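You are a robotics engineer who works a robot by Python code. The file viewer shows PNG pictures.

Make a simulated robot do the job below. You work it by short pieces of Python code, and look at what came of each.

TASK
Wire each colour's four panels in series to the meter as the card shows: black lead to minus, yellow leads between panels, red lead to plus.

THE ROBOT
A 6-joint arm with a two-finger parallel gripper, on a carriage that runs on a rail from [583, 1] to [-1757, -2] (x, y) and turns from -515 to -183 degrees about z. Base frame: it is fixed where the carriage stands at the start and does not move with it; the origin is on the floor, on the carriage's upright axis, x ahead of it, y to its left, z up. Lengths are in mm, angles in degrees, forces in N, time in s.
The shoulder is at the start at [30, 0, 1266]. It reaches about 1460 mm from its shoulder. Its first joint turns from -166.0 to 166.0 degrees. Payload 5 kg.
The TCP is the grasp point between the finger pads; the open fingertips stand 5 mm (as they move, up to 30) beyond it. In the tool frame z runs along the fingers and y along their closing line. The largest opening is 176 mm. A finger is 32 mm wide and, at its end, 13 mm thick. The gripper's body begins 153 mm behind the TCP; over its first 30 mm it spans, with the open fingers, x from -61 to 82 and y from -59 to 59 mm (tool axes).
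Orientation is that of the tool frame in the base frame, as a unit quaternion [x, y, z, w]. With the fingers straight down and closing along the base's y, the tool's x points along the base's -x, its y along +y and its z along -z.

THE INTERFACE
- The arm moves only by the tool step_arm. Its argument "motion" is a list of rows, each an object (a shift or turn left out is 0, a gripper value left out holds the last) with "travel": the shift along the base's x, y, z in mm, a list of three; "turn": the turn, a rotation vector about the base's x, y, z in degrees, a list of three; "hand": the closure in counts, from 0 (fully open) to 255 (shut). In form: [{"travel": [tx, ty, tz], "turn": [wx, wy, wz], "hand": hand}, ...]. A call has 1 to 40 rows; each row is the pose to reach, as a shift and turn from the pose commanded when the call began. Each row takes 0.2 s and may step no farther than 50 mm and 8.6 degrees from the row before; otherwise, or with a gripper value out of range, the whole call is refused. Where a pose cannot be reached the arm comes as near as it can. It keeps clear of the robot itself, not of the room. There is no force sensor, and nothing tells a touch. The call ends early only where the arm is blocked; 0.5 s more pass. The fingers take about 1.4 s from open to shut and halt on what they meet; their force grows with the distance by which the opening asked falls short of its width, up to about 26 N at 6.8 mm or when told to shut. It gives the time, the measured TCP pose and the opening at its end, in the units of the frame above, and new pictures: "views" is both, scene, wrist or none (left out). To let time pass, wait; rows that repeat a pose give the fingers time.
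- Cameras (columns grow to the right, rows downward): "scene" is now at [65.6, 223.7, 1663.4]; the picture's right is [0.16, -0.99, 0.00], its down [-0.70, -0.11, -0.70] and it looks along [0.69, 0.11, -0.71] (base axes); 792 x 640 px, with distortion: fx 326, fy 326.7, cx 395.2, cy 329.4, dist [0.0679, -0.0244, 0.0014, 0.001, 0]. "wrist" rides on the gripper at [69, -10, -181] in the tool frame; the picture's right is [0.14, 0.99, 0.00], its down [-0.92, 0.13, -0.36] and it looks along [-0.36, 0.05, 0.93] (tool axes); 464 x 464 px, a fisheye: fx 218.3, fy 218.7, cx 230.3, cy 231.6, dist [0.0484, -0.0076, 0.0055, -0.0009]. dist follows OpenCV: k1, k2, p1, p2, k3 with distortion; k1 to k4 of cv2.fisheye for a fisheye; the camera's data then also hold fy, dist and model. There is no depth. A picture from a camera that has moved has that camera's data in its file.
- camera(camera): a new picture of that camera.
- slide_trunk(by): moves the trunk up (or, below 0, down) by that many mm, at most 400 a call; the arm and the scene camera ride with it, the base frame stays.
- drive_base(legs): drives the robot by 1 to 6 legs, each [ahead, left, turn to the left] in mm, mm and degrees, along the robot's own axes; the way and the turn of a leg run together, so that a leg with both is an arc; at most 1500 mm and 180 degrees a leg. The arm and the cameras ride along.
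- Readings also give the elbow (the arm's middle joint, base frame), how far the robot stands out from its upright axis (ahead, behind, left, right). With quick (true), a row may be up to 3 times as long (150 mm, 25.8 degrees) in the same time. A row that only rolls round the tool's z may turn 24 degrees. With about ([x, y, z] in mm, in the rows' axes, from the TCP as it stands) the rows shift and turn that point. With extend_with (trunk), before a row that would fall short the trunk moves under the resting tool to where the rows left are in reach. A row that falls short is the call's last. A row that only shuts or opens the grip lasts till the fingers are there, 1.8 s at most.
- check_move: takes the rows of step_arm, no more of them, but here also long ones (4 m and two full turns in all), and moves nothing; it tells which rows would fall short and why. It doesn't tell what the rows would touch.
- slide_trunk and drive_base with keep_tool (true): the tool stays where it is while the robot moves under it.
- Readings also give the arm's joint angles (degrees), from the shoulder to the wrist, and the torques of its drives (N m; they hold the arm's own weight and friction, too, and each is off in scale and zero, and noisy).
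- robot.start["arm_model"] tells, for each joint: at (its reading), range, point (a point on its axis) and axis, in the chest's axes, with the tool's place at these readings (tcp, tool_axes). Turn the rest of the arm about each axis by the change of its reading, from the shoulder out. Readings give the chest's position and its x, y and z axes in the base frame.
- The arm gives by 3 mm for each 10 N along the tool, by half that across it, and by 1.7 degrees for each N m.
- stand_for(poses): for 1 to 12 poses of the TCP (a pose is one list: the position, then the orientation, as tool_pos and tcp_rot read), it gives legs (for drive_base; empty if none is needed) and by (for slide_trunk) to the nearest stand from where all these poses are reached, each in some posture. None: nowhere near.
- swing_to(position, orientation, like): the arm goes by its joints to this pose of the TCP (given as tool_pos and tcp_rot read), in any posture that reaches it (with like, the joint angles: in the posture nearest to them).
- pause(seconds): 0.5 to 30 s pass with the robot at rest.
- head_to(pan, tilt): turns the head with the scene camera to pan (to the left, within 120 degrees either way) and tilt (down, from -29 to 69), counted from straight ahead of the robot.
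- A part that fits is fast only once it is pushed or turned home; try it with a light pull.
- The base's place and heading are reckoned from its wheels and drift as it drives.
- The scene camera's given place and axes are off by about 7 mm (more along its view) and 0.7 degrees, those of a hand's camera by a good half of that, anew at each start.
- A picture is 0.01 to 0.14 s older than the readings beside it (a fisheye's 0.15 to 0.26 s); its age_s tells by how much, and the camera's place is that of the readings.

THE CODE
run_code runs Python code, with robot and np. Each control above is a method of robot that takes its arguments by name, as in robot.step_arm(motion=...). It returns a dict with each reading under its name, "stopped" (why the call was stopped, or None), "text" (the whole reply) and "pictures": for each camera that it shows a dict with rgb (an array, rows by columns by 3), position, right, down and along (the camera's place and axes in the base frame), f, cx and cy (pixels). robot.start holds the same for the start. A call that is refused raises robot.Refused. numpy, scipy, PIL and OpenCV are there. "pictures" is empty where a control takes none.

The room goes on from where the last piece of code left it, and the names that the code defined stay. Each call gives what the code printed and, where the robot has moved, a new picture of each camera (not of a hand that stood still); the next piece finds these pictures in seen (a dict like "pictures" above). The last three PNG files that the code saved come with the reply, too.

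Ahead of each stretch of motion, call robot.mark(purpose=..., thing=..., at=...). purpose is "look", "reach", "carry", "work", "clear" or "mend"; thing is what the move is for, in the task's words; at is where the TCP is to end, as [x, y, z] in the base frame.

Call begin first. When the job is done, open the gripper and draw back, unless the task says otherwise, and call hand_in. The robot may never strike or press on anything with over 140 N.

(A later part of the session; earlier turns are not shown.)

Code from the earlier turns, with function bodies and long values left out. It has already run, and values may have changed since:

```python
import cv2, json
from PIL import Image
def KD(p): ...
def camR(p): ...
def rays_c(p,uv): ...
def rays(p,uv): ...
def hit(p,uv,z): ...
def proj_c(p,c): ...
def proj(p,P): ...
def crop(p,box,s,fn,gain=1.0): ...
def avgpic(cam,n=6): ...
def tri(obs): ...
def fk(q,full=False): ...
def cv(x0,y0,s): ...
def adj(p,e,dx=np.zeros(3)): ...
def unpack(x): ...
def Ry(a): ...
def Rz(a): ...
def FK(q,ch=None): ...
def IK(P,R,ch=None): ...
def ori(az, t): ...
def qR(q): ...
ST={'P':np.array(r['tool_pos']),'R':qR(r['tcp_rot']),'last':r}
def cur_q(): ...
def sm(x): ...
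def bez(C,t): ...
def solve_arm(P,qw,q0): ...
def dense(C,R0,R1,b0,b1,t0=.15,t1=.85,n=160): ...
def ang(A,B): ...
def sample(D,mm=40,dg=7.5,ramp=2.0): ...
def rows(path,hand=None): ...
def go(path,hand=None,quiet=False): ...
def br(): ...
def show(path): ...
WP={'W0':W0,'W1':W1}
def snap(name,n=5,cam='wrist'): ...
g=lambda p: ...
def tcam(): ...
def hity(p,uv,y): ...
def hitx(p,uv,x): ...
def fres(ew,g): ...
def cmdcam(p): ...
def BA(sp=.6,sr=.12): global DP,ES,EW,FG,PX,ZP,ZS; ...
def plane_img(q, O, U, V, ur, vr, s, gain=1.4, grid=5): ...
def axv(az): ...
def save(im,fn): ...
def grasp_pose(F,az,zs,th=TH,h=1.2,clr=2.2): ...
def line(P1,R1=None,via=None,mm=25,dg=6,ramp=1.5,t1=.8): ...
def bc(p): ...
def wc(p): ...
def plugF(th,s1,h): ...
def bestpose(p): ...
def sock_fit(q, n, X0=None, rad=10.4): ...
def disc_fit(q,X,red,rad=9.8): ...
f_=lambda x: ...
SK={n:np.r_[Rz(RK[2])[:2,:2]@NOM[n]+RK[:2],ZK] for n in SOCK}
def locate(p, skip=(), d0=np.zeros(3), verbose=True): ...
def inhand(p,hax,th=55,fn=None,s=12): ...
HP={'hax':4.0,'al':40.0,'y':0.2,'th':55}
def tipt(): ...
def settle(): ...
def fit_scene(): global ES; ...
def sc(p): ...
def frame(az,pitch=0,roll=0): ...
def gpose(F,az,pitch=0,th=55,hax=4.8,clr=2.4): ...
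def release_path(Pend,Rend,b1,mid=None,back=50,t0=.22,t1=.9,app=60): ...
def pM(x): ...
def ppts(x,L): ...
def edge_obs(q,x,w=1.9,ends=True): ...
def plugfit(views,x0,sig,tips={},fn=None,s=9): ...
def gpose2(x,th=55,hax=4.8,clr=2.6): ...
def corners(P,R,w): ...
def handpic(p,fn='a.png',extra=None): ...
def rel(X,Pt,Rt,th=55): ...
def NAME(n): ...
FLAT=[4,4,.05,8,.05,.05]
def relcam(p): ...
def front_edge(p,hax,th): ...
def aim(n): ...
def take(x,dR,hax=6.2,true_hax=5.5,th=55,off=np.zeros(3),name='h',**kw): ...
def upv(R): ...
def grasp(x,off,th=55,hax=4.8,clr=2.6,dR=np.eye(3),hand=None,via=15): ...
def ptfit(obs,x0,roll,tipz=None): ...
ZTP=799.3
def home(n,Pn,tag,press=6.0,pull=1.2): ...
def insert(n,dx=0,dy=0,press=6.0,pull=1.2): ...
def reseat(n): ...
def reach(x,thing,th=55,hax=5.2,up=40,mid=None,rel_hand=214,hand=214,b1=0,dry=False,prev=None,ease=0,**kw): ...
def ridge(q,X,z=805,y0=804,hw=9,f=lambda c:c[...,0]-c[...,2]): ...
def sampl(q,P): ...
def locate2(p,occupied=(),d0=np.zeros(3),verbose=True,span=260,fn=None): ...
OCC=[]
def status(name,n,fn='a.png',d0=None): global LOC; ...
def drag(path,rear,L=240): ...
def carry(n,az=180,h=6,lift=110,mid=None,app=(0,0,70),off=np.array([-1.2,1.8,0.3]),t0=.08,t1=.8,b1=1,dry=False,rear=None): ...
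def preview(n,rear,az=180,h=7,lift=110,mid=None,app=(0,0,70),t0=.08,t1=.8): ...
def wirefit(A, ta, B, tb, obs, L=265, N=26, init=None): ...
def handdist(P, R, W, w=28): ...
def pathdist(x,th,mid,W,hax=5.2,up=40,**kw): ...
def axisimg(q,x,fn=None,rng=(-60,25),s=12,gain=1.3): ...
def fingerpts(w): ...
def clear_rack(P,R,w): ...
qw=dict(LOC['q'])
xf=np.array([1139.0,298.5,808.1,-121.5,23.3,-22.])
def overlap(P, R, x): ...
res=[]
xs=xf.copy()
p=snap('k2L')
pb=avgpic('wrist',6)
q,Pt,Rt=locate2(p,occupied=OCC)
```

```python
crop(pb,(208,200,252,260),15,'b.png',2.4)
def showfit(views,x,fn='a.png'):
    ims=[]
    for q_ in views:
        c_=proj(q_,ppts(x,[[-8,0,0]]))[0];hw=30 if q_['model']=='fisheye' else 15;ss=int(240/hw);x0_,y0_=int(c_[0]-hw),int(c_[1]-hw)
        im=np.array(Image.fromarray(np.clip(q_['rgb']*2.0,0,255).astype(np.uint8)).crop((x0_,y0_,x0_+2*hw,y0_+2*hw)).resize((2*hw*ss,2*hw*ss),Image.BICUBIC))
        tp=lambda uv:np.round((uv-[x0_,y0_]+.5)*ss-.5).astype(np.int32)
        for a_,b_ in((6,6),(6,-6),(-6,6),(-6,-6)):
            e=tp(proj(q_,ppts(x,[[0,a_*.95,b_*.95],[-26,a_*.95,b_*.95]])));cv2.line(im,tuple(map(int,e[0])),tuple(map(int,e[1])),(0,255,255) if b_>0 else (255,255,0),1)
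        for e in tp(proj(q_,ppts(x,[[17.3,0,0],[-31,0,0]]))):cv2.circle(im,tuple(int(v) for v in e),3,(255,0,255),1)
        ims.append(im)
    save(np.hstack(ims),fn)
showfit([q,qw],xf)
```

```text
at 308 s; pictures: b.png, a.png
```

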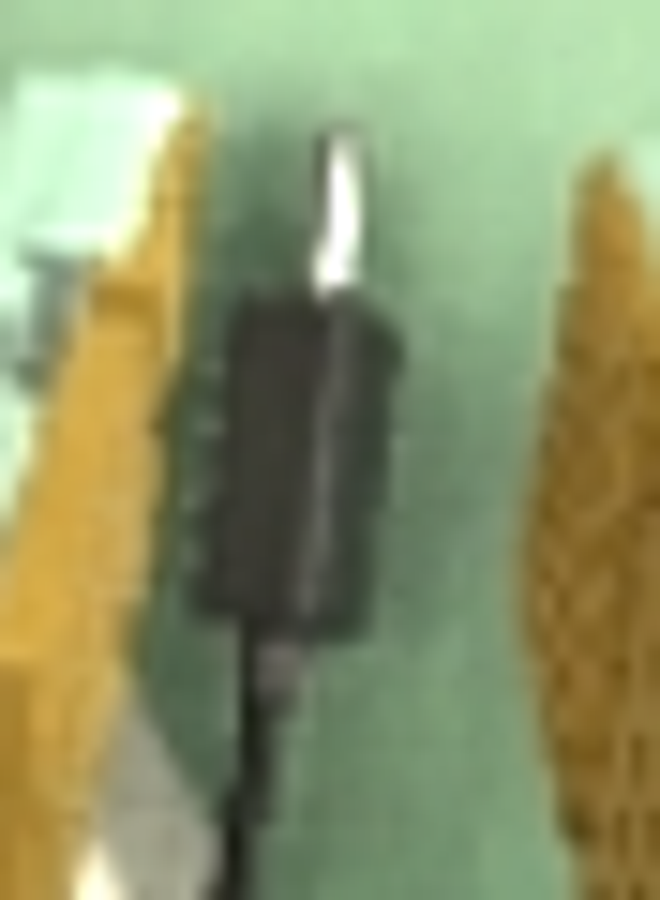

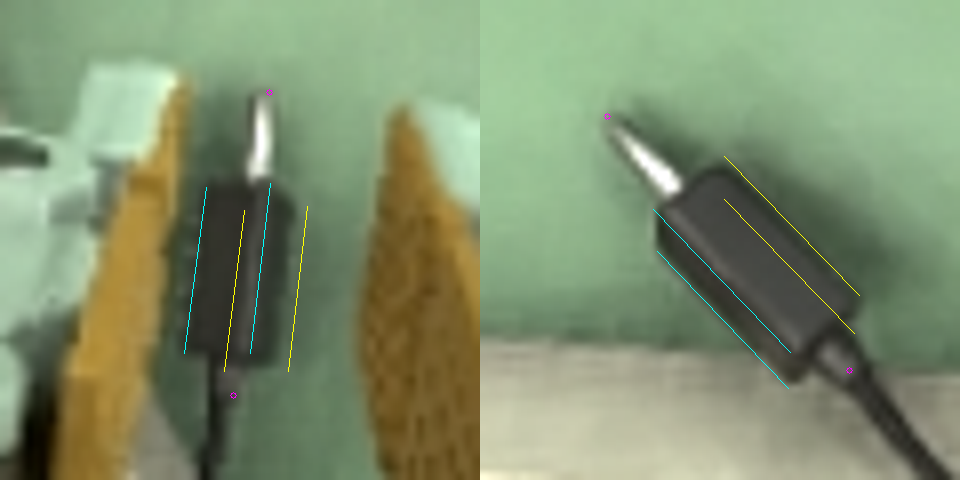

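```python
c1=cv(208,200,15);c2=cv(100,130,14)
xg=ptfit([(q,{'tip':c1(343,122),'rel':c1(268,690)}),(qw,{'tip':c2(122,150),'rel':c2(540,578)})],xf,-20,tipz=ZTP+1.8);showfit([q,qw],xg)
xs=xg.copy();xs[:3]+=pM(xg)[:,0]*20;xs[5]=13
for lat in(0,-1.5):
    x=xs.copy();x[:3]+=pM(xs)[:,1]*lat;Pg,Rg,_=gpose2(x,35,3.5,2.6);print(lat,[clear_rack(Pg+upv(Rg)*h,Rg,25.2) for h in(0,5,10,20,30)],overlap(Pg,Rg,np.r_[xg[:5],13]))
```

```text
ptfit [1140.11  297.5   807.15 -121.57   22.85  -20.  ] sd [0.34 0.3  0.59 0.79 0.95] res [-0.54 -0.01  0.58 -0.28 -0.59 -0.84  0.66  1.12 -0.4 ]
0 [(3.9, 2.8), (5.0, 7.7), (5.9, 12.6), (8.0, 22.4), (15.6, 32.2)] 88
-1.5 [(3.6, 2.5), (6.2, 7.4), (7.0, 12.3), (9.0, 22.1), (16.1, 31.9)] 88
at 308 s; pictures: a.png
```

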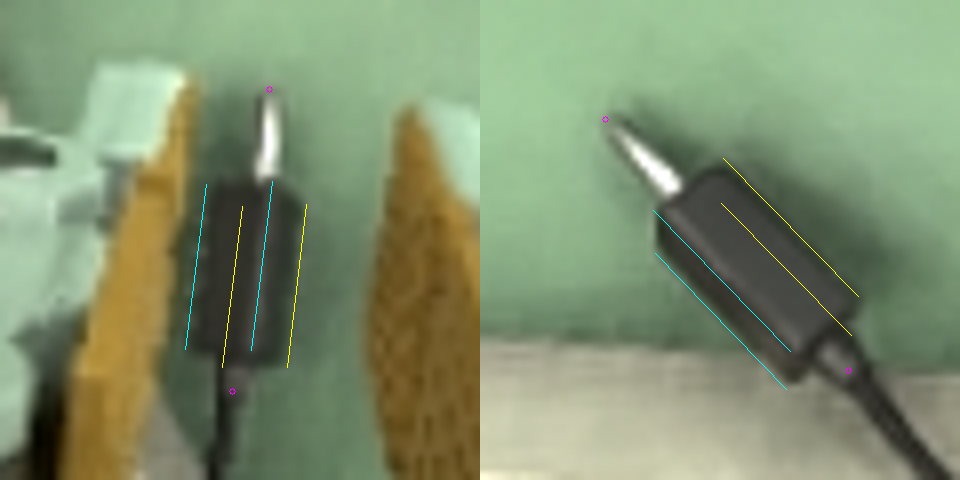

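```python
r=grasp(xs,Pt-ST['P'],th=35,hax=3.5,clr=2.6,dR=Rt@ST['R'].T,via=18);settle()
p=snap('hk2L0');crop(p,(180,175,290,300),8,'a.png',2.0)
```

```text
lowest finger corner 802.124290105445
t 310.3 pos [1133.4, 301.1, 839.0] err [-0.8   1.11  0.38] rot [0.05 0.11 0.43] w 12.1 q [-37.   53.3 118.8 -44.4  21.3  27.7] chest [562.8, 1.7, 1265.8]
at 311 s; pictures: scene, wrist, a.png
```

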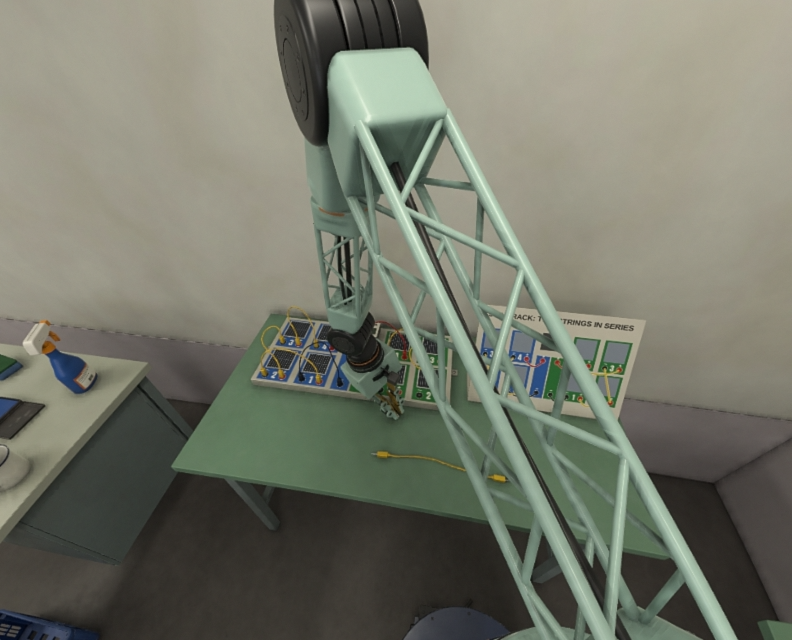

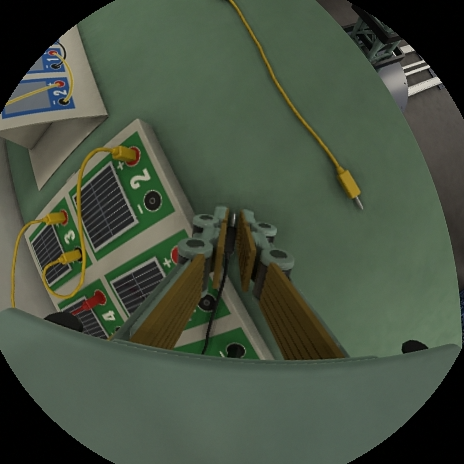

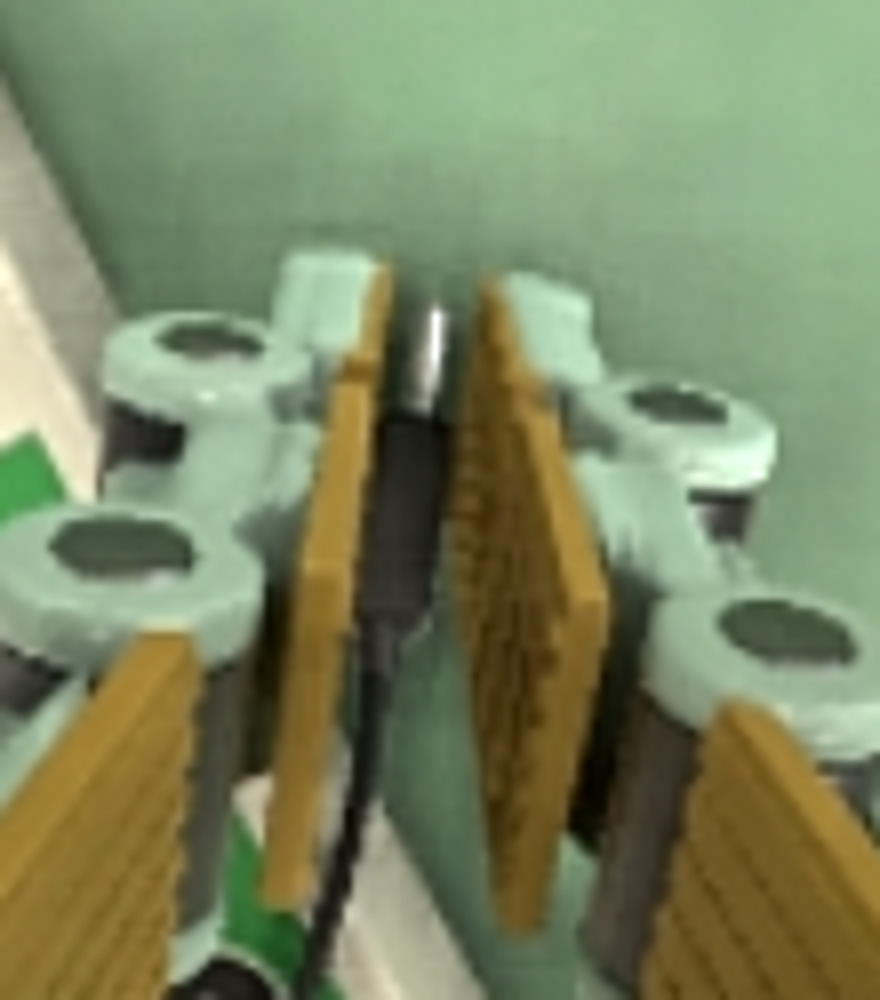

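```python
off=Pt-WP['k2L']['cmdP'];print(off)
xt=np.array([1092,285,806.0,-130,0,0.]);xs2=xt.copy();xs2[:3]+=pM(xt)[:,0]*20
P1,R1,_=gpose2(xs2,35,3.5,2.6);P1=P1-off
path=line(P1,R1,via=[(ST['P']+P1)/2+[-4,0,10]],mm=14)
print(len(path),[clear_rack(e[0]+off,e[1],12) for e in path],IK(P1,R1)[0])
print(robot.check_move(motion=rows(path))['text'])
```

```text
[0.34 1.46 0.71]
8 [(8.9, 5.4), (12.8, 6.5), (15.9, 7.4), (19.4, 8.0), (22.9, 8.4), (27.1, 8.3), (32.1, 5.3), (33.9, 3.2)] [-35.03  60.6  102.57 -10.99  51.41  -5.52]
every row is in reach
at 311 s; pictures: scene, wrist
```

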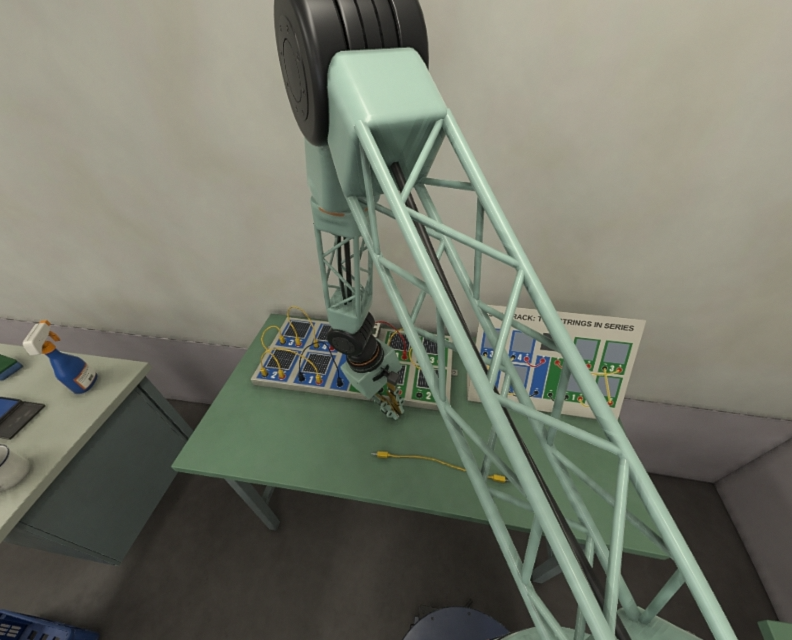

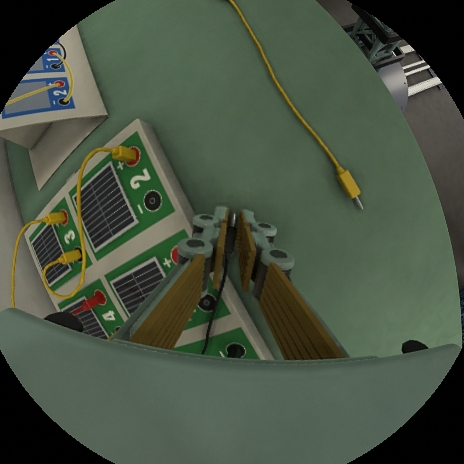

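```python
robot.mark(purpose="carry",thing="black lead's other plug, out from the rack's face to get a proper hold",at=[float(v) for v in P1])
go(path+[path[-1]],hand=[None]*len(path)+[216]);settle()
p=snap('k2L2');pb=avgpic('wrist',6);Sx=avgpic('scene',6)
q,Pt,Rt=locate2(p,occupied=OCC);q['rgb']=pb['rgb']
crop(pb,(180,175,290,300),8,'b.png',2.0);showfit([q,sc(Sx)],np.r_[xt[:2],805.3,xt[3:]])
```

```text
t 312.9 pos [1099.3, 294.0, 835.5] err [-0.66  0.57 -0.04] rot [0.23 0.21 0.18] w 27.2 q [-35.   60.6 102.3 -10.8  51.7  -6. ] chest [562.8, 1.6, 1265.8]
strip fit: px 4665 rms 1.32 tool-cmd [1.31 1.91 0.97] rot [-0.07  0.46 -0.15]
at 314 s; pictures: scene, wrist, b.png, a.png
```

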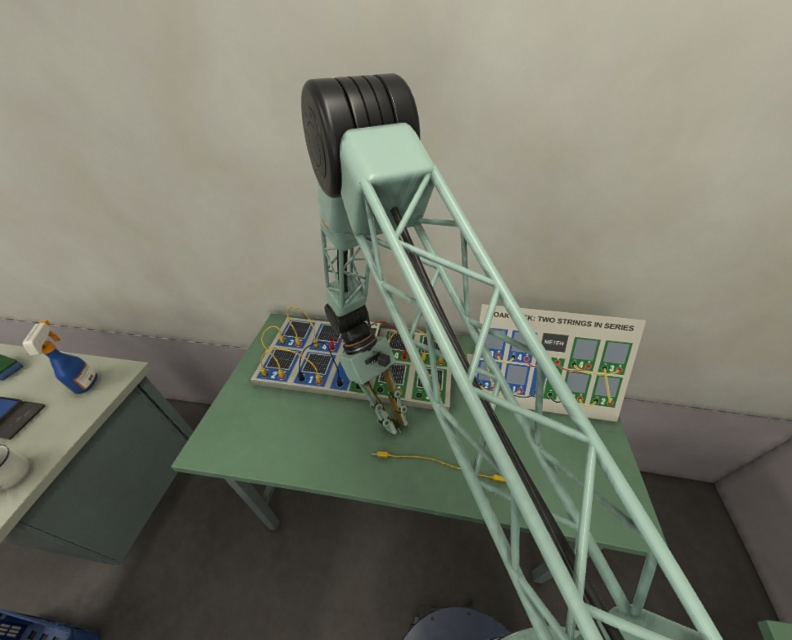

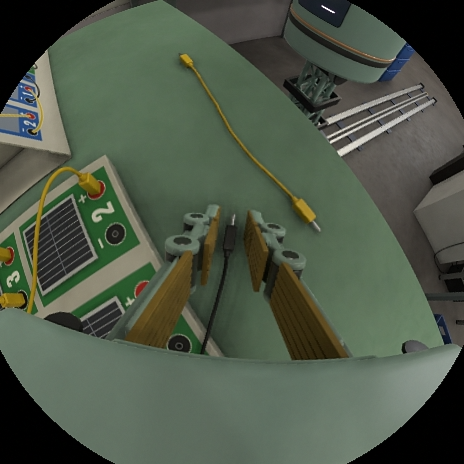

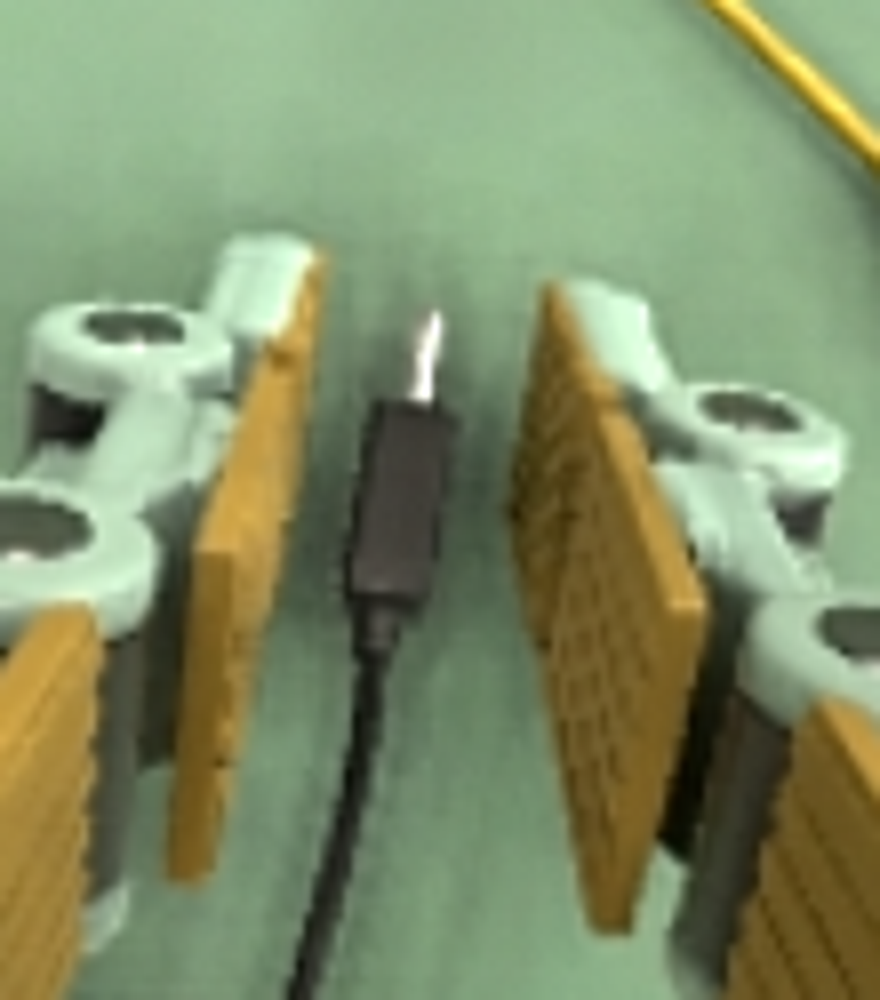

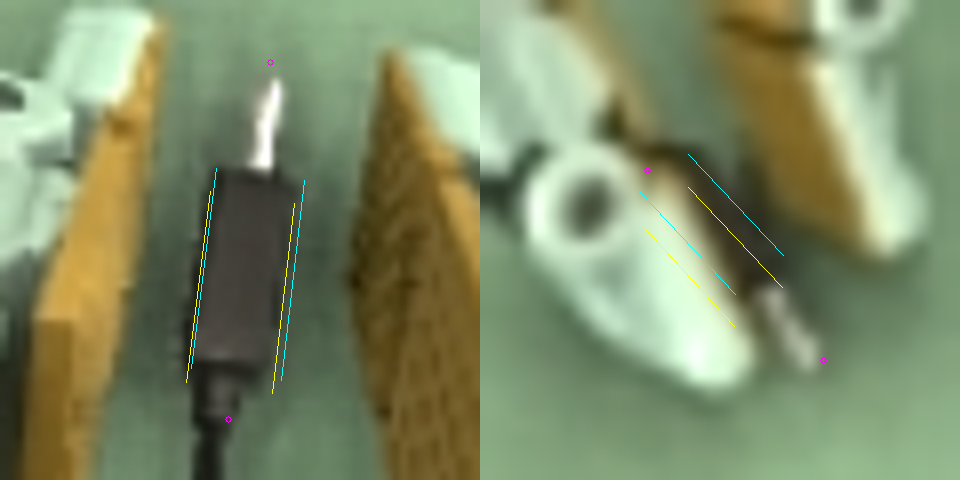

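```python
crop(pb,(212,205,252,265),15,'b.png',2.4);crop(Sx,(383,410,409,436),30,'c.png',2.0)
xa=plugfit([q],[1092,285,805.5,-131,10,0],[4,4,.3,8,15,10],fn='a.png')
```

```text
plug [1092.51  284.81  805.5  -132.07    7.36   -0.99] sd [0.39 0.4  0.3  1.02 5.64 2.32] shifts [] rms 0.68
at 314 s; pictures: b.png, c.png, a.png
```

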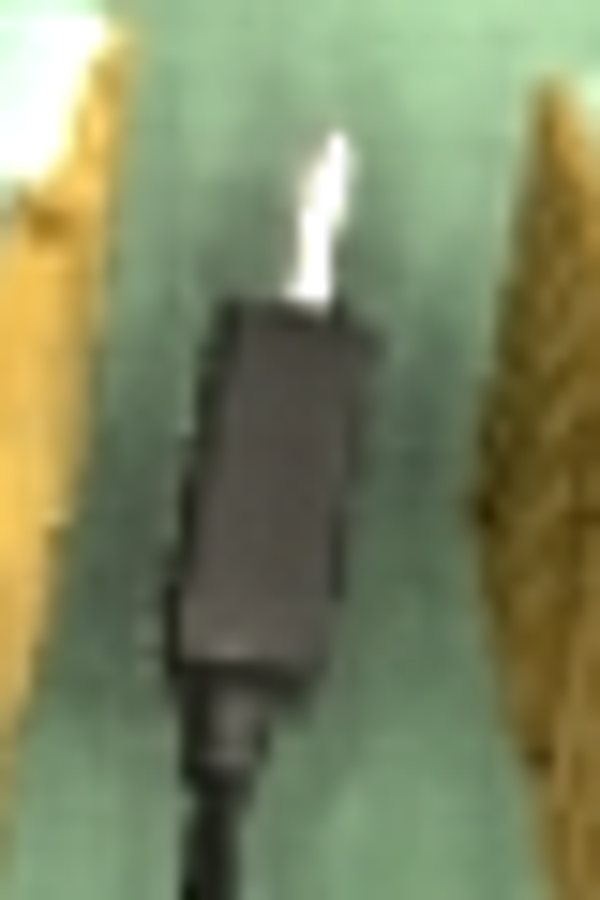

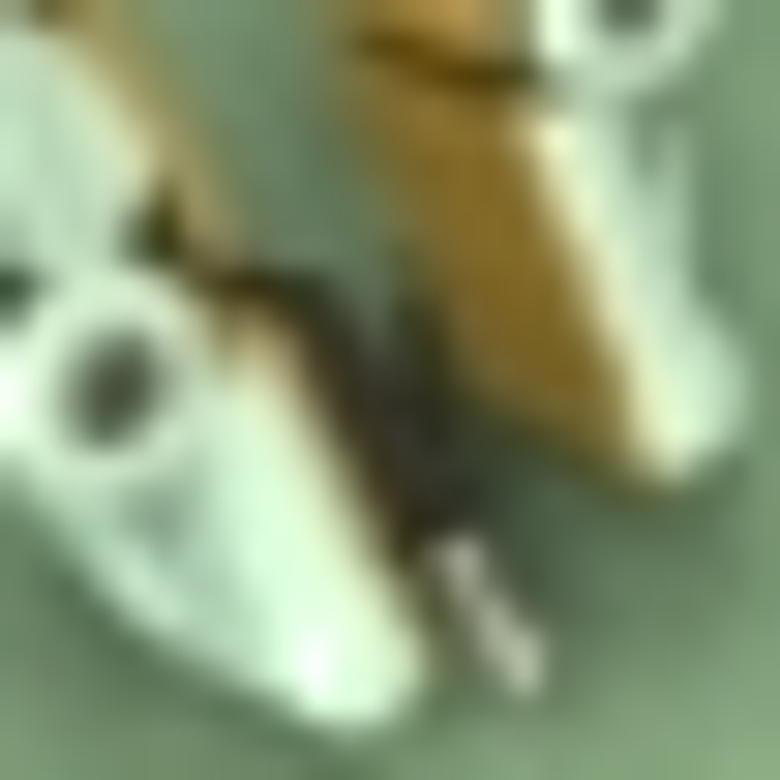

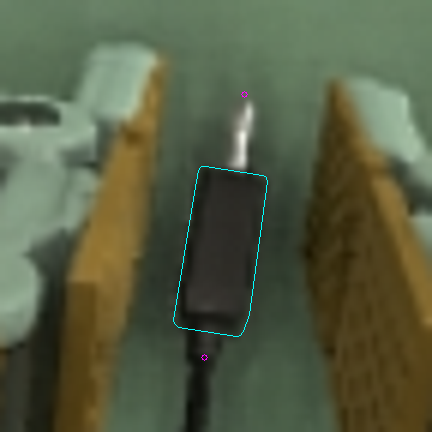

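```python
qs=sc(Sx)
for pit in(0,7,14,20):
    u=proj(qs,ppts(np.array([1092.5,284.8,805.3,-131.5,pit,0]),[[0,0,0],[17,0,0]]));d=u[1]-u[0];print(pit,round(np.degrees(np.arctan2(d[1],d[0])),1))
c1=cv(212,205,15)
xg=ptfit([(q,{'tip':c1(341,112),'rel':c1(222,762),'ft':c1(296,312),'rt':c1(250,665)})],np.array([1092.5,284.8,805.3,-131.5,13,0]),0,tipz=ZTP+1.9)
xg2=plugfit([q],[1092.5,284.8,805.2,-131.5,13.5,0],[4,4,.05,8,.05,.05]);showfit([q,qs],xg2)
print(ppts(xg,[[17.3,0,0]]),ppts(xg2,[[17.3,0,0]]))
Pg,Rg,_=gpose2(xg2,35,6.5,2.6);print(clear_rack(Pg,Rg,27),IK(Pg,Rg)[0],Pg-Pt)
```

```text
0 48.6
7 51.0
14 53.2
20 55.1
ptfit [1091.5   284.43  802.26 -133.03    3.42    0.  ] sd [0.33 0.3  0.86 0.55 1.89] res [-1.09  0.27  0.45 -0.59  1.69  0.18 -1.08  0.18  0.15]
plug [1092.79  285.08  805.2  -132.4    13.5    -0.  ] sd [0.17 0.17 0.05 0.69 0.05 0.05] shifts [] rms 0.89
[[1079.71  271.81  801.23]] [[1081.45  272.66  801.16]]
(21.5, 6.3) [-33.43  55.62 110.69  -9.07  34.93  -5.85] [8.82 8.67 2.87]
at 314 s; pictures: a.png
```

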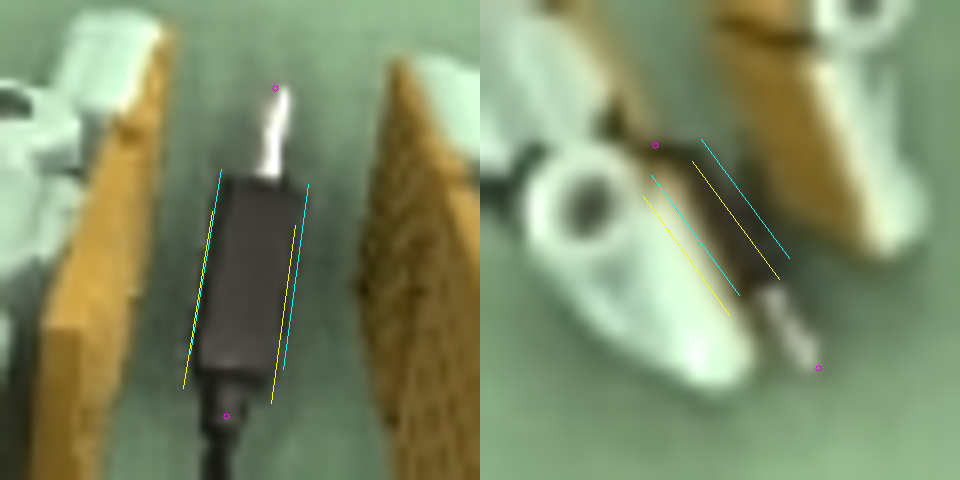

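```python
def topimg(q_,x):
    a=np.radians(x[3]);at=np.array([np.cos(a),np.sin(a),0]);rt=np.array([np.sin(a),-np.cos(a),0]);O=np.r_[x[:2],811.0]
    im,raw,u,v=plane_img(q_,O,rt,at,(-12,12),(-40,22),12,gain=2.0);d=O-q_['position'];print('ray angle',round(np.degrees(np.arctan2(d@at,-d[2])),1),'dist',round(np.linalg.norm(d)))
    return im
ims=[topimg(q,xg2)]
for nm,x0 in(('hk1L',[1069.4,441.1,805.3,-125.1,0,0]),('k1L',[1069.4,441.1,805.3,-125.1,0,0]),('hk2R',[1066.2,-113.4,804.7,-79.2,0,0]),('k2R',[1066.2,-113.4,804.7,-79.2,0,0])):
    q_=locate2(WP[nm],occupied=OCC,verbose=False)[0] if 'k1' in nm else relcam(WP[nm])[0]
    ims.append(topimg(q_,np.array(x0)))
save(np.hstack(ims),'a.png')
Sx=avgpic('scene',16);qs=sc(Sx);save(np.vstack([axisimg(qs,np.r_[xg2[:4],pit,0],gain=2.2)[0] for pit in(0,13.5)]),'b.png');print(axisimg(qs,np.r_[xg2[:4],0,0])[4])
```

```text
ray angle 16.1 dist 223
ray angle 13.1 dist 222
ray angle 11.5 dist 264
ray angle 39.3 dist 231
ray angle 33.9 dist 266
[ 0.7  -0.64  0.33]
at 314 s; pictures: a.png, b.png
```

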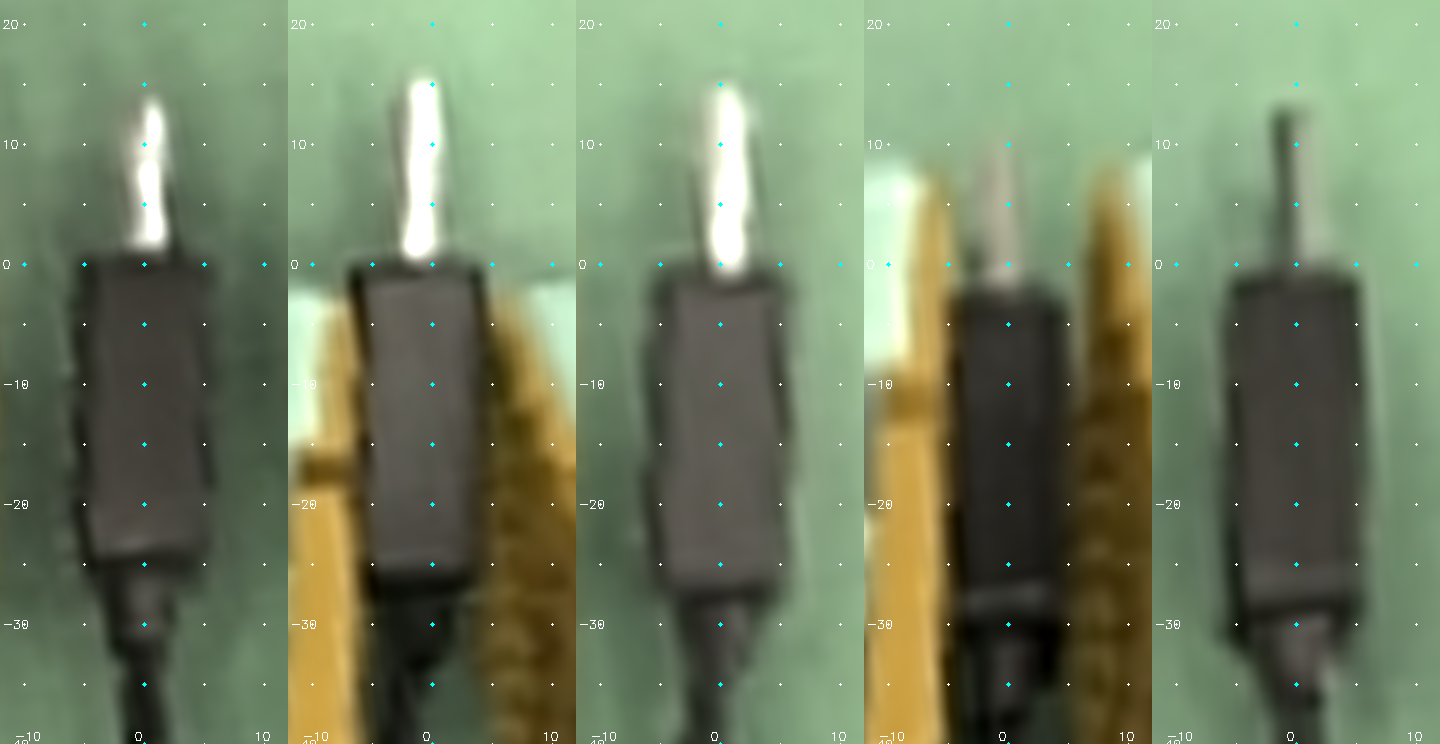

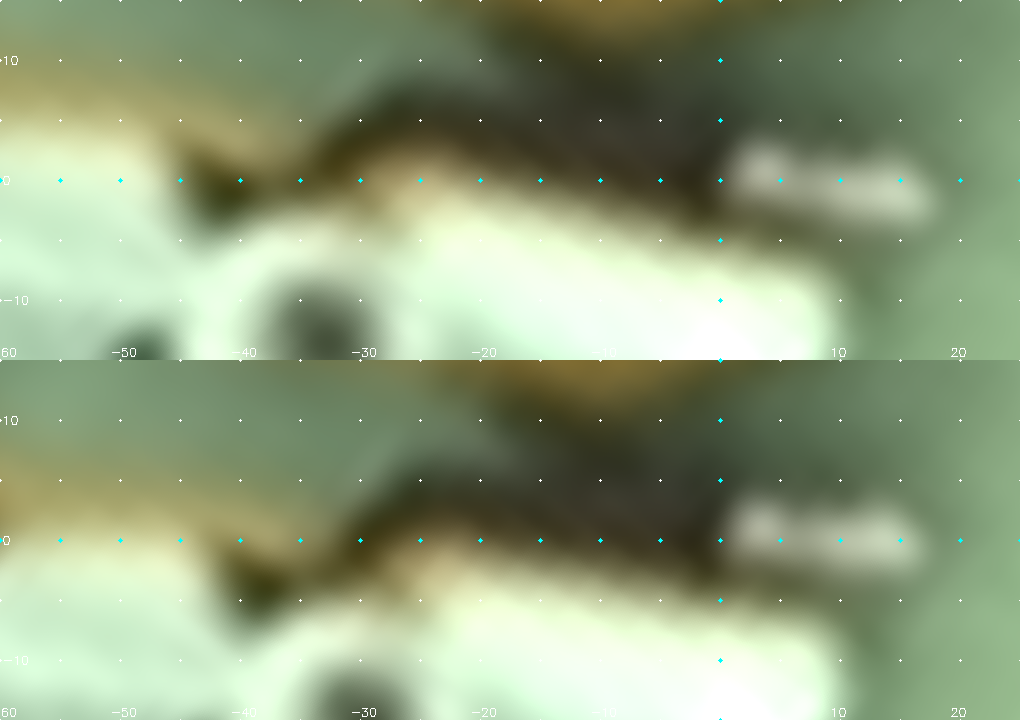

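```python
xg=plugfit([q],[1092.5,284.8,805.3,-131.8,7,0],[4,4,.05,8,.05,.05]);xg[3]=-132.5;TIPW=ppts(xg,[[17.3,0,0],[0,0,0]])
robot.mark(purpose="reach",thing="black lead's other plug",at=[float(v) for v in gpose2(xg,35,6.2,2.6)[0]])
p=take(xg,Rt@ST['R'].T,th=35,hax=6.2,true_hax=5.8,off=Pt-ST['P'],name='hk2L',via=2)
q3,Pt3,Rt3=locate2(p,occupied=OCC);print(rel(TIPW[0],Pt3,Rt3,35),rel(TIPW[1],Pt3,Rt3,35))
```

```text
plug [1092.44  284.66  805.3  -131.79    7.     -0.  ] sd [0.17 0.18 0.05 0.76 0.05 0.05] shifts [] rms 0.81
lowest finger corner 802.6550865602882
t 315.2 pos [1112.7, 304.8, 836.3] err [1.77 0.44 0.62] rot [-0.05  0.05  0.06] w 12.1 q [-34.   58.2 105.5  -9.4  43.6  -5.4] chest [562.8, 1.7, 1265.8]
edges [29.03 28.84] {'hax': 5.8, 'al': 47.33575296401969, 'y': -0.3, 'th': 35} tq [  0.69 -65.49  -5.8   -0.08   1.25   0.43]
strip fit: px 4886 rms 1.05 tool-cmd [1.27 1.04 1.34] rot [ 0.04  0.18 -0.02]
[45.62  5.99  0.73] [28.32  5.91  0.69]
at 316 s; pictures: scene, wrist, a.png
```

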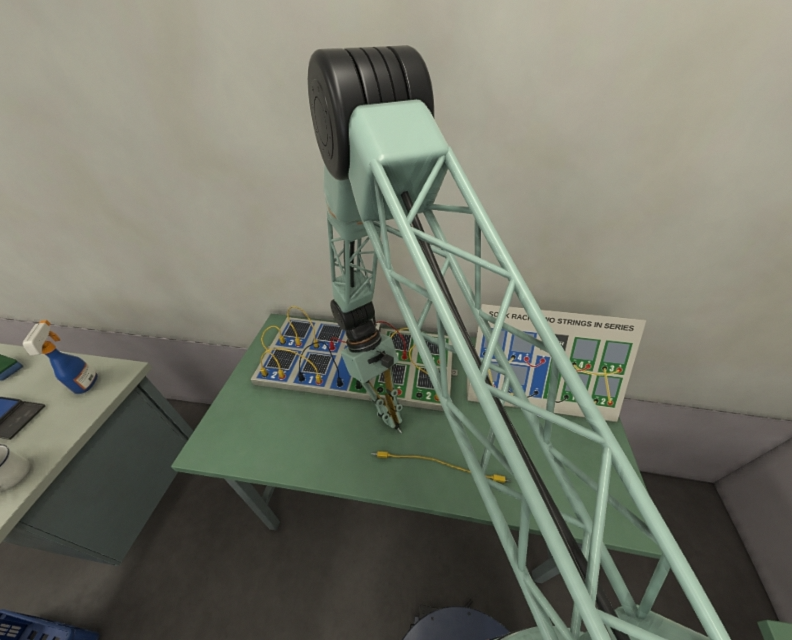

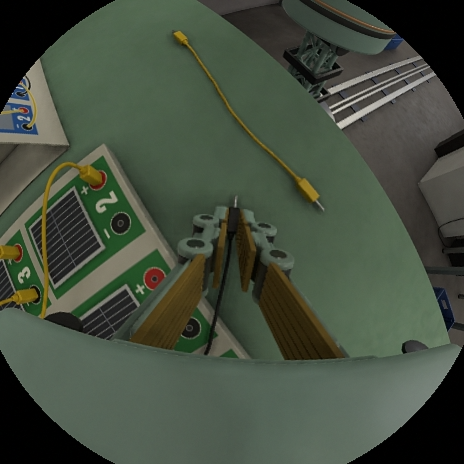

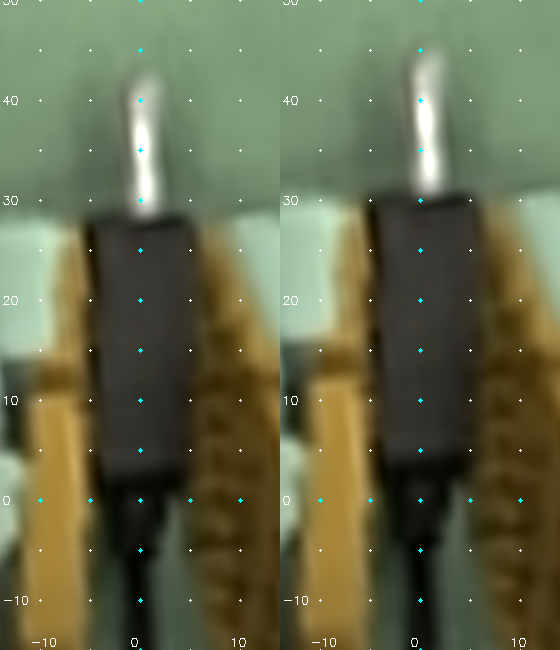

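```python
HP.update(al=46.7,hax=5.4,y=0.6)
carry('G1-',az=175,h=7,lift=[-5,0,110],mid=[[1100,335,950]],app=(-30,0,55),dry=True)
```

```text
18 rows; q min [-52.9   41.42 106.13  -9.39 -66.43  -5.27] max [-30.73  61.3  142.39  49.32  44.54  17.08]
every row is in reach
tip [1077.39  271.92  834.35] body [1167.44  369.63 1038.62] other end None
tip [1076.36  287.21  856.66] body [1151.08  342.02 1082.04] other end None
tip [1079.95  303.04  867.29] body [1128.22  321.35 1105.44] other end None
tip [1088.56  317.84  873.61] body [1098.78  311.08 1116.99] other end None
tip [1102.73  330.17  877.15] body [1064.54  313.72 1117.26] other end None
tip [1122.47  338.92  878.21] body [1029.86  328.3  1103.37] other end None
tip [1146.73  344.5   876.64] body [1001.64  348.05 1072.39] other end None
tip [1179.05  350.65  862.67] body [ 995.7   366.09 1022.45] other end None
tip [1197.06  353.08  836.2 ] body [1013.72  368.51  995.98] other end None
at 316 s; pictures: scene, wrist
```

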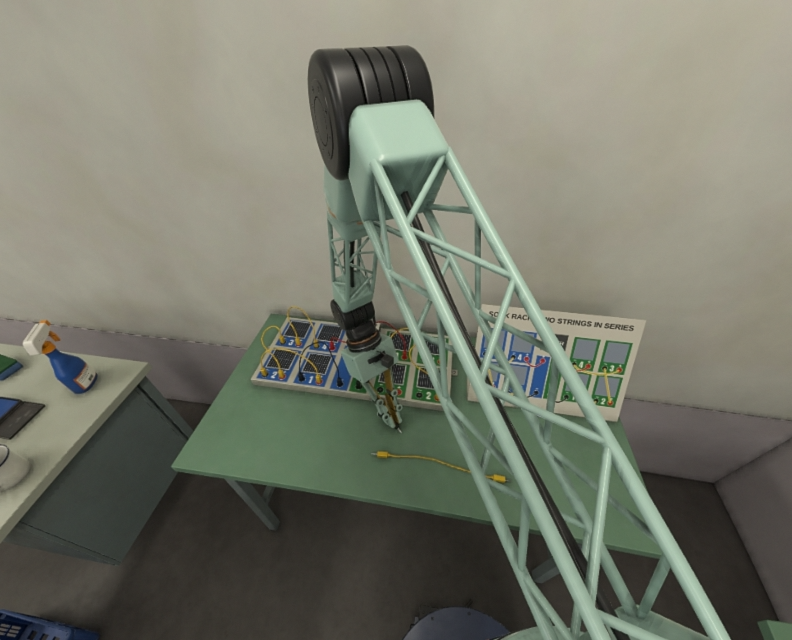

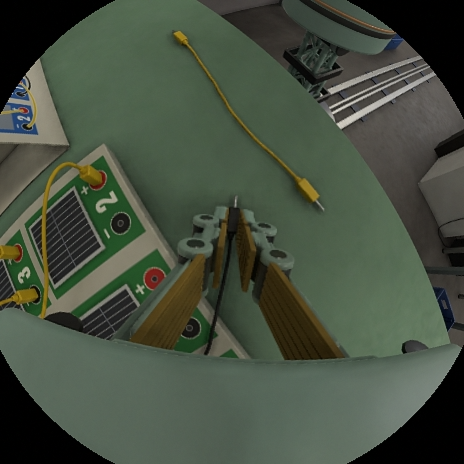

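```python
p=carry('G1-',az=172,h=7,lift=[-5,0,110],mid=[[1105,335,950]],app=(-30,0,55))
```

```text
18 rows; q min [-53.83  41.44 106.14  -9.39 -64.33  -5.26] max [-30.49  60.99 141.15  53.42  44.5   16.25]
every row is in reach
t 319.7 pos [1169.2, 358.0, 887.1] err [0.3  1.57 0.1 ] rot [-0.09 -0.18 -0.06] w 12.1 q [-52.4  61.1 135.5  52.2 -64.5  16. ] chest [562.9, 1.8, 1265.8]
strip fit: px 4038 rms 1.07 tool-cmd [-2.14  1.56 -1.21] rot [ 0.04 -0.49  0.14]
preG1- tip-socket [-0.5  -0.13  5.73] tool-cmd [-2.14  1.56 -1.21] read-cmd [0.1  1.37 0.4 ] rot [ 0.04 -0.49  0.14] w 12.1 tq [  0.42 -59.16   3.01   0.73  -2.61   0.39]
at 320 s; pictures: scene, wrist, a.png
```

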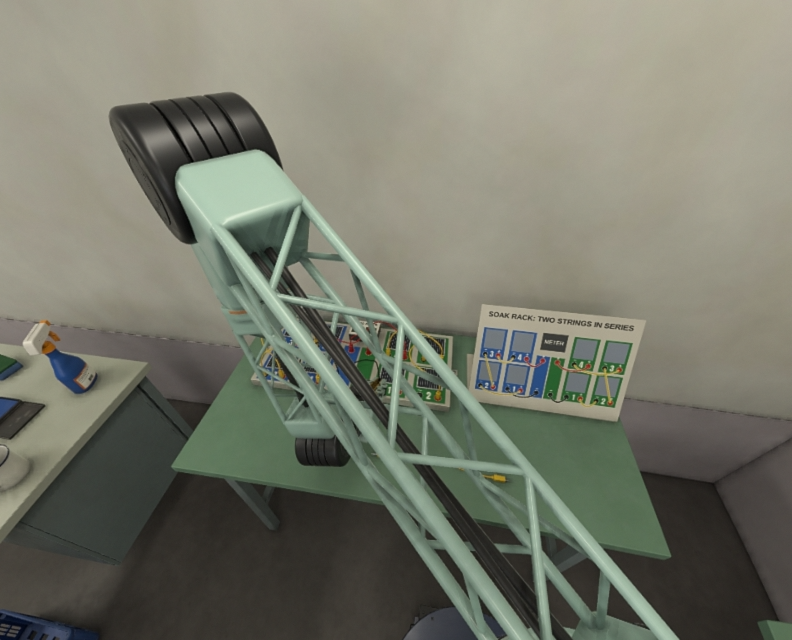

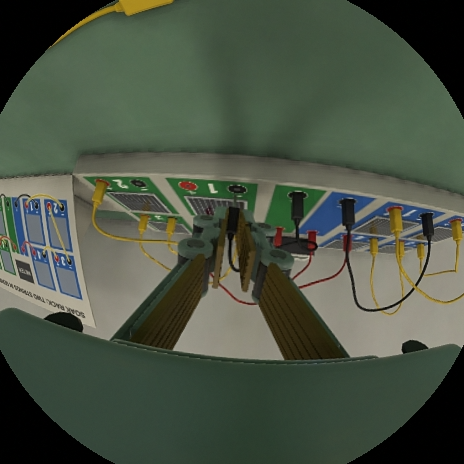

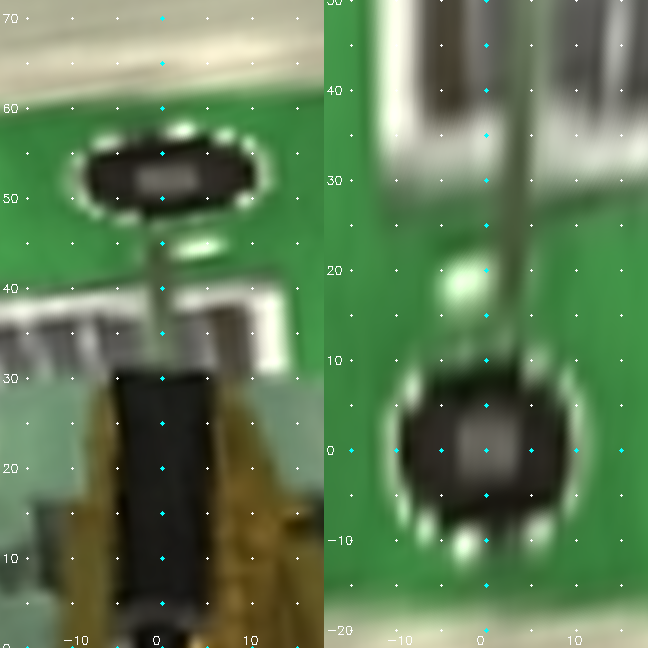

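```python
HP.update(y=-0.1); ok=insert('G1-',*aim('G1-'),press=6.5);print(ok)
```

```text
socket seen off by [0.17 0.02 0.  ] 10.8 0.57
G1-_17_a tip-socket [ 0.74  0.46 -3.86] tool-cmd [-1.01  2.11 -0.26] read-cmd [-0.46  0.54 -0.37] rot [-0.02  0.13  0.06] w 12.1 tq [  1.4  -59.09   2.67   0.33  -2.56   0.45]
G1-_17_b tip-socket [  0.86  -0.02 -17.55] tool-cmd [-1.61  1.78  5.23] read-cmd [-0.26  0.74  5.53] rot [-0.18 -0.68  0.02] w 12.1 tq [  0.69 -49.65   2.74  -1.43   1.63   0.5 ]
G1-_17_c tip-socket [  0.91   0.02 -17.56] tool-cmd [-0.68  1.63 -2.02] read-cmd [ 0.74  1.44 -1.62] rot [0.02 0.31 0.05] w 12.1 tq [  1.07 -65.21   2.63   0.95  -4.9    0.45]
HOLDS 17.55 17.56
True
at 324 s; pictures: scene, wrist, a.png
```

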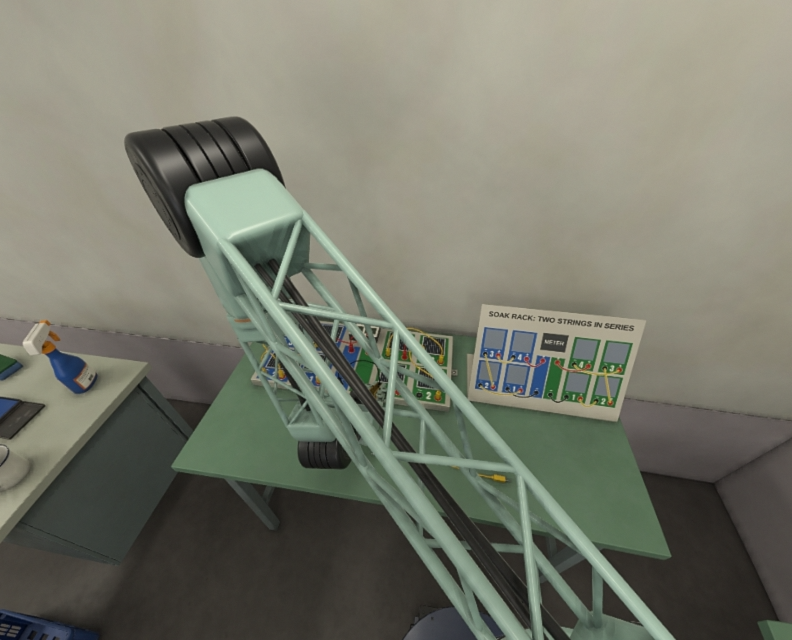

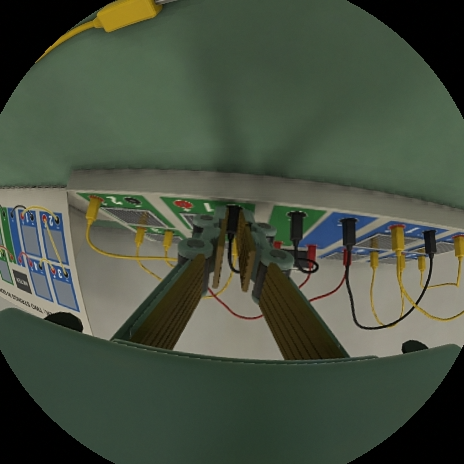

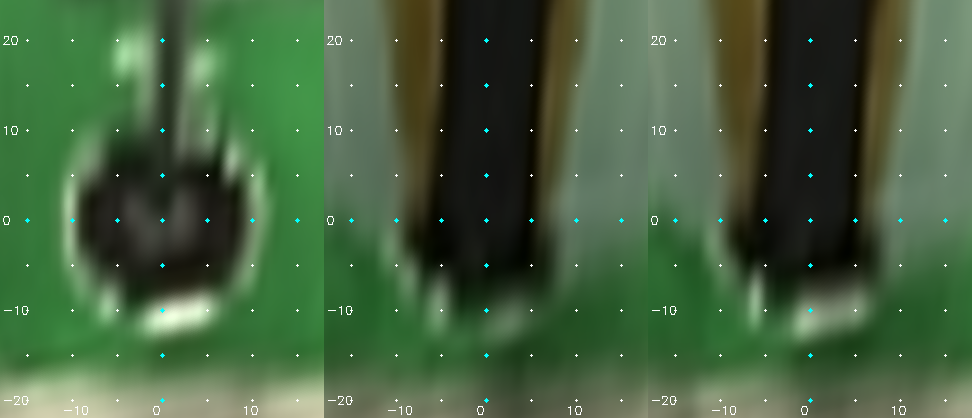

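```python
OCC.append('G1-')
x5R=plugfit([q3,qs],[1001,-5,805.3,-97,0,0],FLAT,fn='a.png')
x5L=plugfit([q3,qs],[1010,326,805.3,96,0,0],FLAT,fn='b.png')
HP0=dict(HP)
def neigh(n):
    L=[]
    for m in OCC:
        if m!=n and abs(SK[m][1]-SK[n][1])<100:L+=[SK[m]+[a_,b_,z_] for a_ in(-6,6) for b_ in(-6,6) for z_ in range(0,30,5)]+[SK[m]+[0,0,z_] for z_ in range(30,60,5)]
    return np.array(L)
for n,th in(('G2-',55),('G1+',30)):
  for az in(180,172,165,158):
    Ri=ori(az,th-90);HP.update(th=th,al=32*np.cos(np.radians(th))+2+18,hax=5.5);Pp=SK[n]-[0,0,17.5]-Ri@tipt()
    print(n,az,IK(Pp,Ri)[1].round(),round(IK(Pp-Ri[:,2]*70,Ri)[1][2]),[d[0] for d in handdist(Pp,Ri,neigh(n),w=28)])
HP.update(HP0)
reach(x5R,"yellow lead's plug",th=55,hax=5.2,up=40,mid=[[1040,180,975]],app=45,t0=.2,dry=True)
```

```text
plug [997.83  -4.98 805.3  -95.49  -0.    -0.  ] sd [0.34 0.42 0.05 1.03 0.05 0.05] shifts [-2.72 -0.73 -0.06] rms 1.12
plug [1009.65  326.12  805.3    94.74    0.      0.  ] sd [0.18 0.16 0.05 0.63 0.05 0.05] shifts [-0.36 -0.   -0.06] rms 0.68
G2- 180 [-31.  55. 143.  22. -52.  12.] 149 [23.1, 20.0, 60.4, 151.9]
G2- 172 [-34.  55. 141.  31. -48.  15.] 146 [23.0, 25.0, 66.4, 156.4]
G2- 165 [-36.  54. 139.  40. -44.  15.] 143 [23.0, 29.6, 71.8, 160.3]
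G2- 158 [-38.  54. 136.  49. -41.  14.] 140 [23.0, 33.4, 77.2, 164.0]
G1+ 180 [-46.  70. 142.  39. -84.  23.] 149 [22.9, 24.6, 74.6, 165.7]
G1+ 172 [-50.  68. 139.  49. -76.  23.] 144 [21.6, 18.7, 67.2, 159.0]
G1+ 165 [-52.  67. 135.  58. -70.  21.] 139 [19.6, 13.3, 60.9, 153.2]
G1+ 158 [-54.  66. 131.  67. -65.  18.] 134 [17.0, 7.8, 54.9, 147.6]
24 rows; q min [-54.96  40.05 131.11 -58.6  -65.16  10.89] max [-22.44  62.77 145.96  53.45  47.94  19.4 ] Pg [1001.3    31.2   830.42]
every row is in reach
tips [1185.55  354.89  853.7 ] z [ 0.81 -0.11 -0.57] low body [982.32 323.87 891.49]
tips [1165.24  352.72  868.33] z [ 0.81 -0.11 -0.57] low body [962.   321.7  906.12]
tips [1144.59  340.21  880.18] z [ 0.76 -0.09 -0.64] low body [945.68 304.85 933.84]
tips [1130.86  327.78  885.02] z [ 0.68 -0.05 -0.73] low body [941.18 285.86 962.22]
tips [1117.77  313.01  889.02] z [ 0.58 -0.02 -0.81] low body [940.44 263.91 988.21]
tips [1104.72  295.69  892.58] z [ 0.48  0.02 -0.88] low body [ 942.89  238.52 1011.9 ]
tips [1091.64  275.82  895.69] z [ 0.36  0.05 -0.93] low body [ 948.4   210.01 1032.97]
tips [1078.93  254.08  898.15] z [ 0.25  0.06 -0.97] low body [ 956.76  180.23 1050.84]
tips [1067.25  231.8   899.76] z [ 0.15  0.06 -0.99] low body [ 967.35  152.22 1065.23]
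tips [1057.    210.21  900.52] z [ 0.06  0.03 -1.  ] low body [ 979.26  128.43 1076.48]
tips [1048.15  189.81  900.59] z [-0.01 -0.01 -1.  ] low body [1089.99  266.86 1082.26]
tips [1040.51  170.59  900.14] z [-0.08 -0.07 -0.99] low body [1085.4   261.58 1074.49]
tips [1033.88  152.41  899.3 ] z [-0.12 -0.14 -0.98] low body [1078.79  258.03 1065.19]
tips [1028.11  135.13  898.16] z [-0.16 -0.21 -0.96] low body [1070.43  255.39 1054.48]
tips [1023.05  118.62  896.76] z [-0.18 -0.29 -0.94] low body [1060.51  252.96 1042.49]
tips [1018.64  102.81  895.12] z [-0.2  -0.38 -0.91] low body [1049.24  250.25 1029.34]
tips [1014.81   87.66  893.23] z [-0.2  -0.46 -0.87] low body [1036.79  246.85 1015.16]
tips [1011.5    73.15  891.06] z [-0.19 -0.54 -0.82] low body [1023.32  242.46 1000.09]
tips [1008.67   59.28  888.51] z [-0.18 -0.62 -0.77] low body [1009.02  236.83  984.26]
tips [1006.29   46.04  885.45] z [-0.15 -0.69 -0.71] low body [994.07 229.79 967.78]
tips [1004.32   33.43  881.64] z [-0.12 -0.75 -0.65] low body [978.64 221.23 950.66]
tips [1002.78   21.91  876.74] z [-0.08 -0.81 -0.58] low body [963.53 211.52 933.31]
tips [999.49   8.78 861.8 ] z [-0.08 -0.82 -0.57] low body [1075.9   187.18  916.8 ]
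tips [998.95   6.74 853.21] z [-0.08 -0.82 -0.57] low body [1075.37  185.14  908.2 ]
at 324 s; pictures: scene, wrist, a.png, b.png
```

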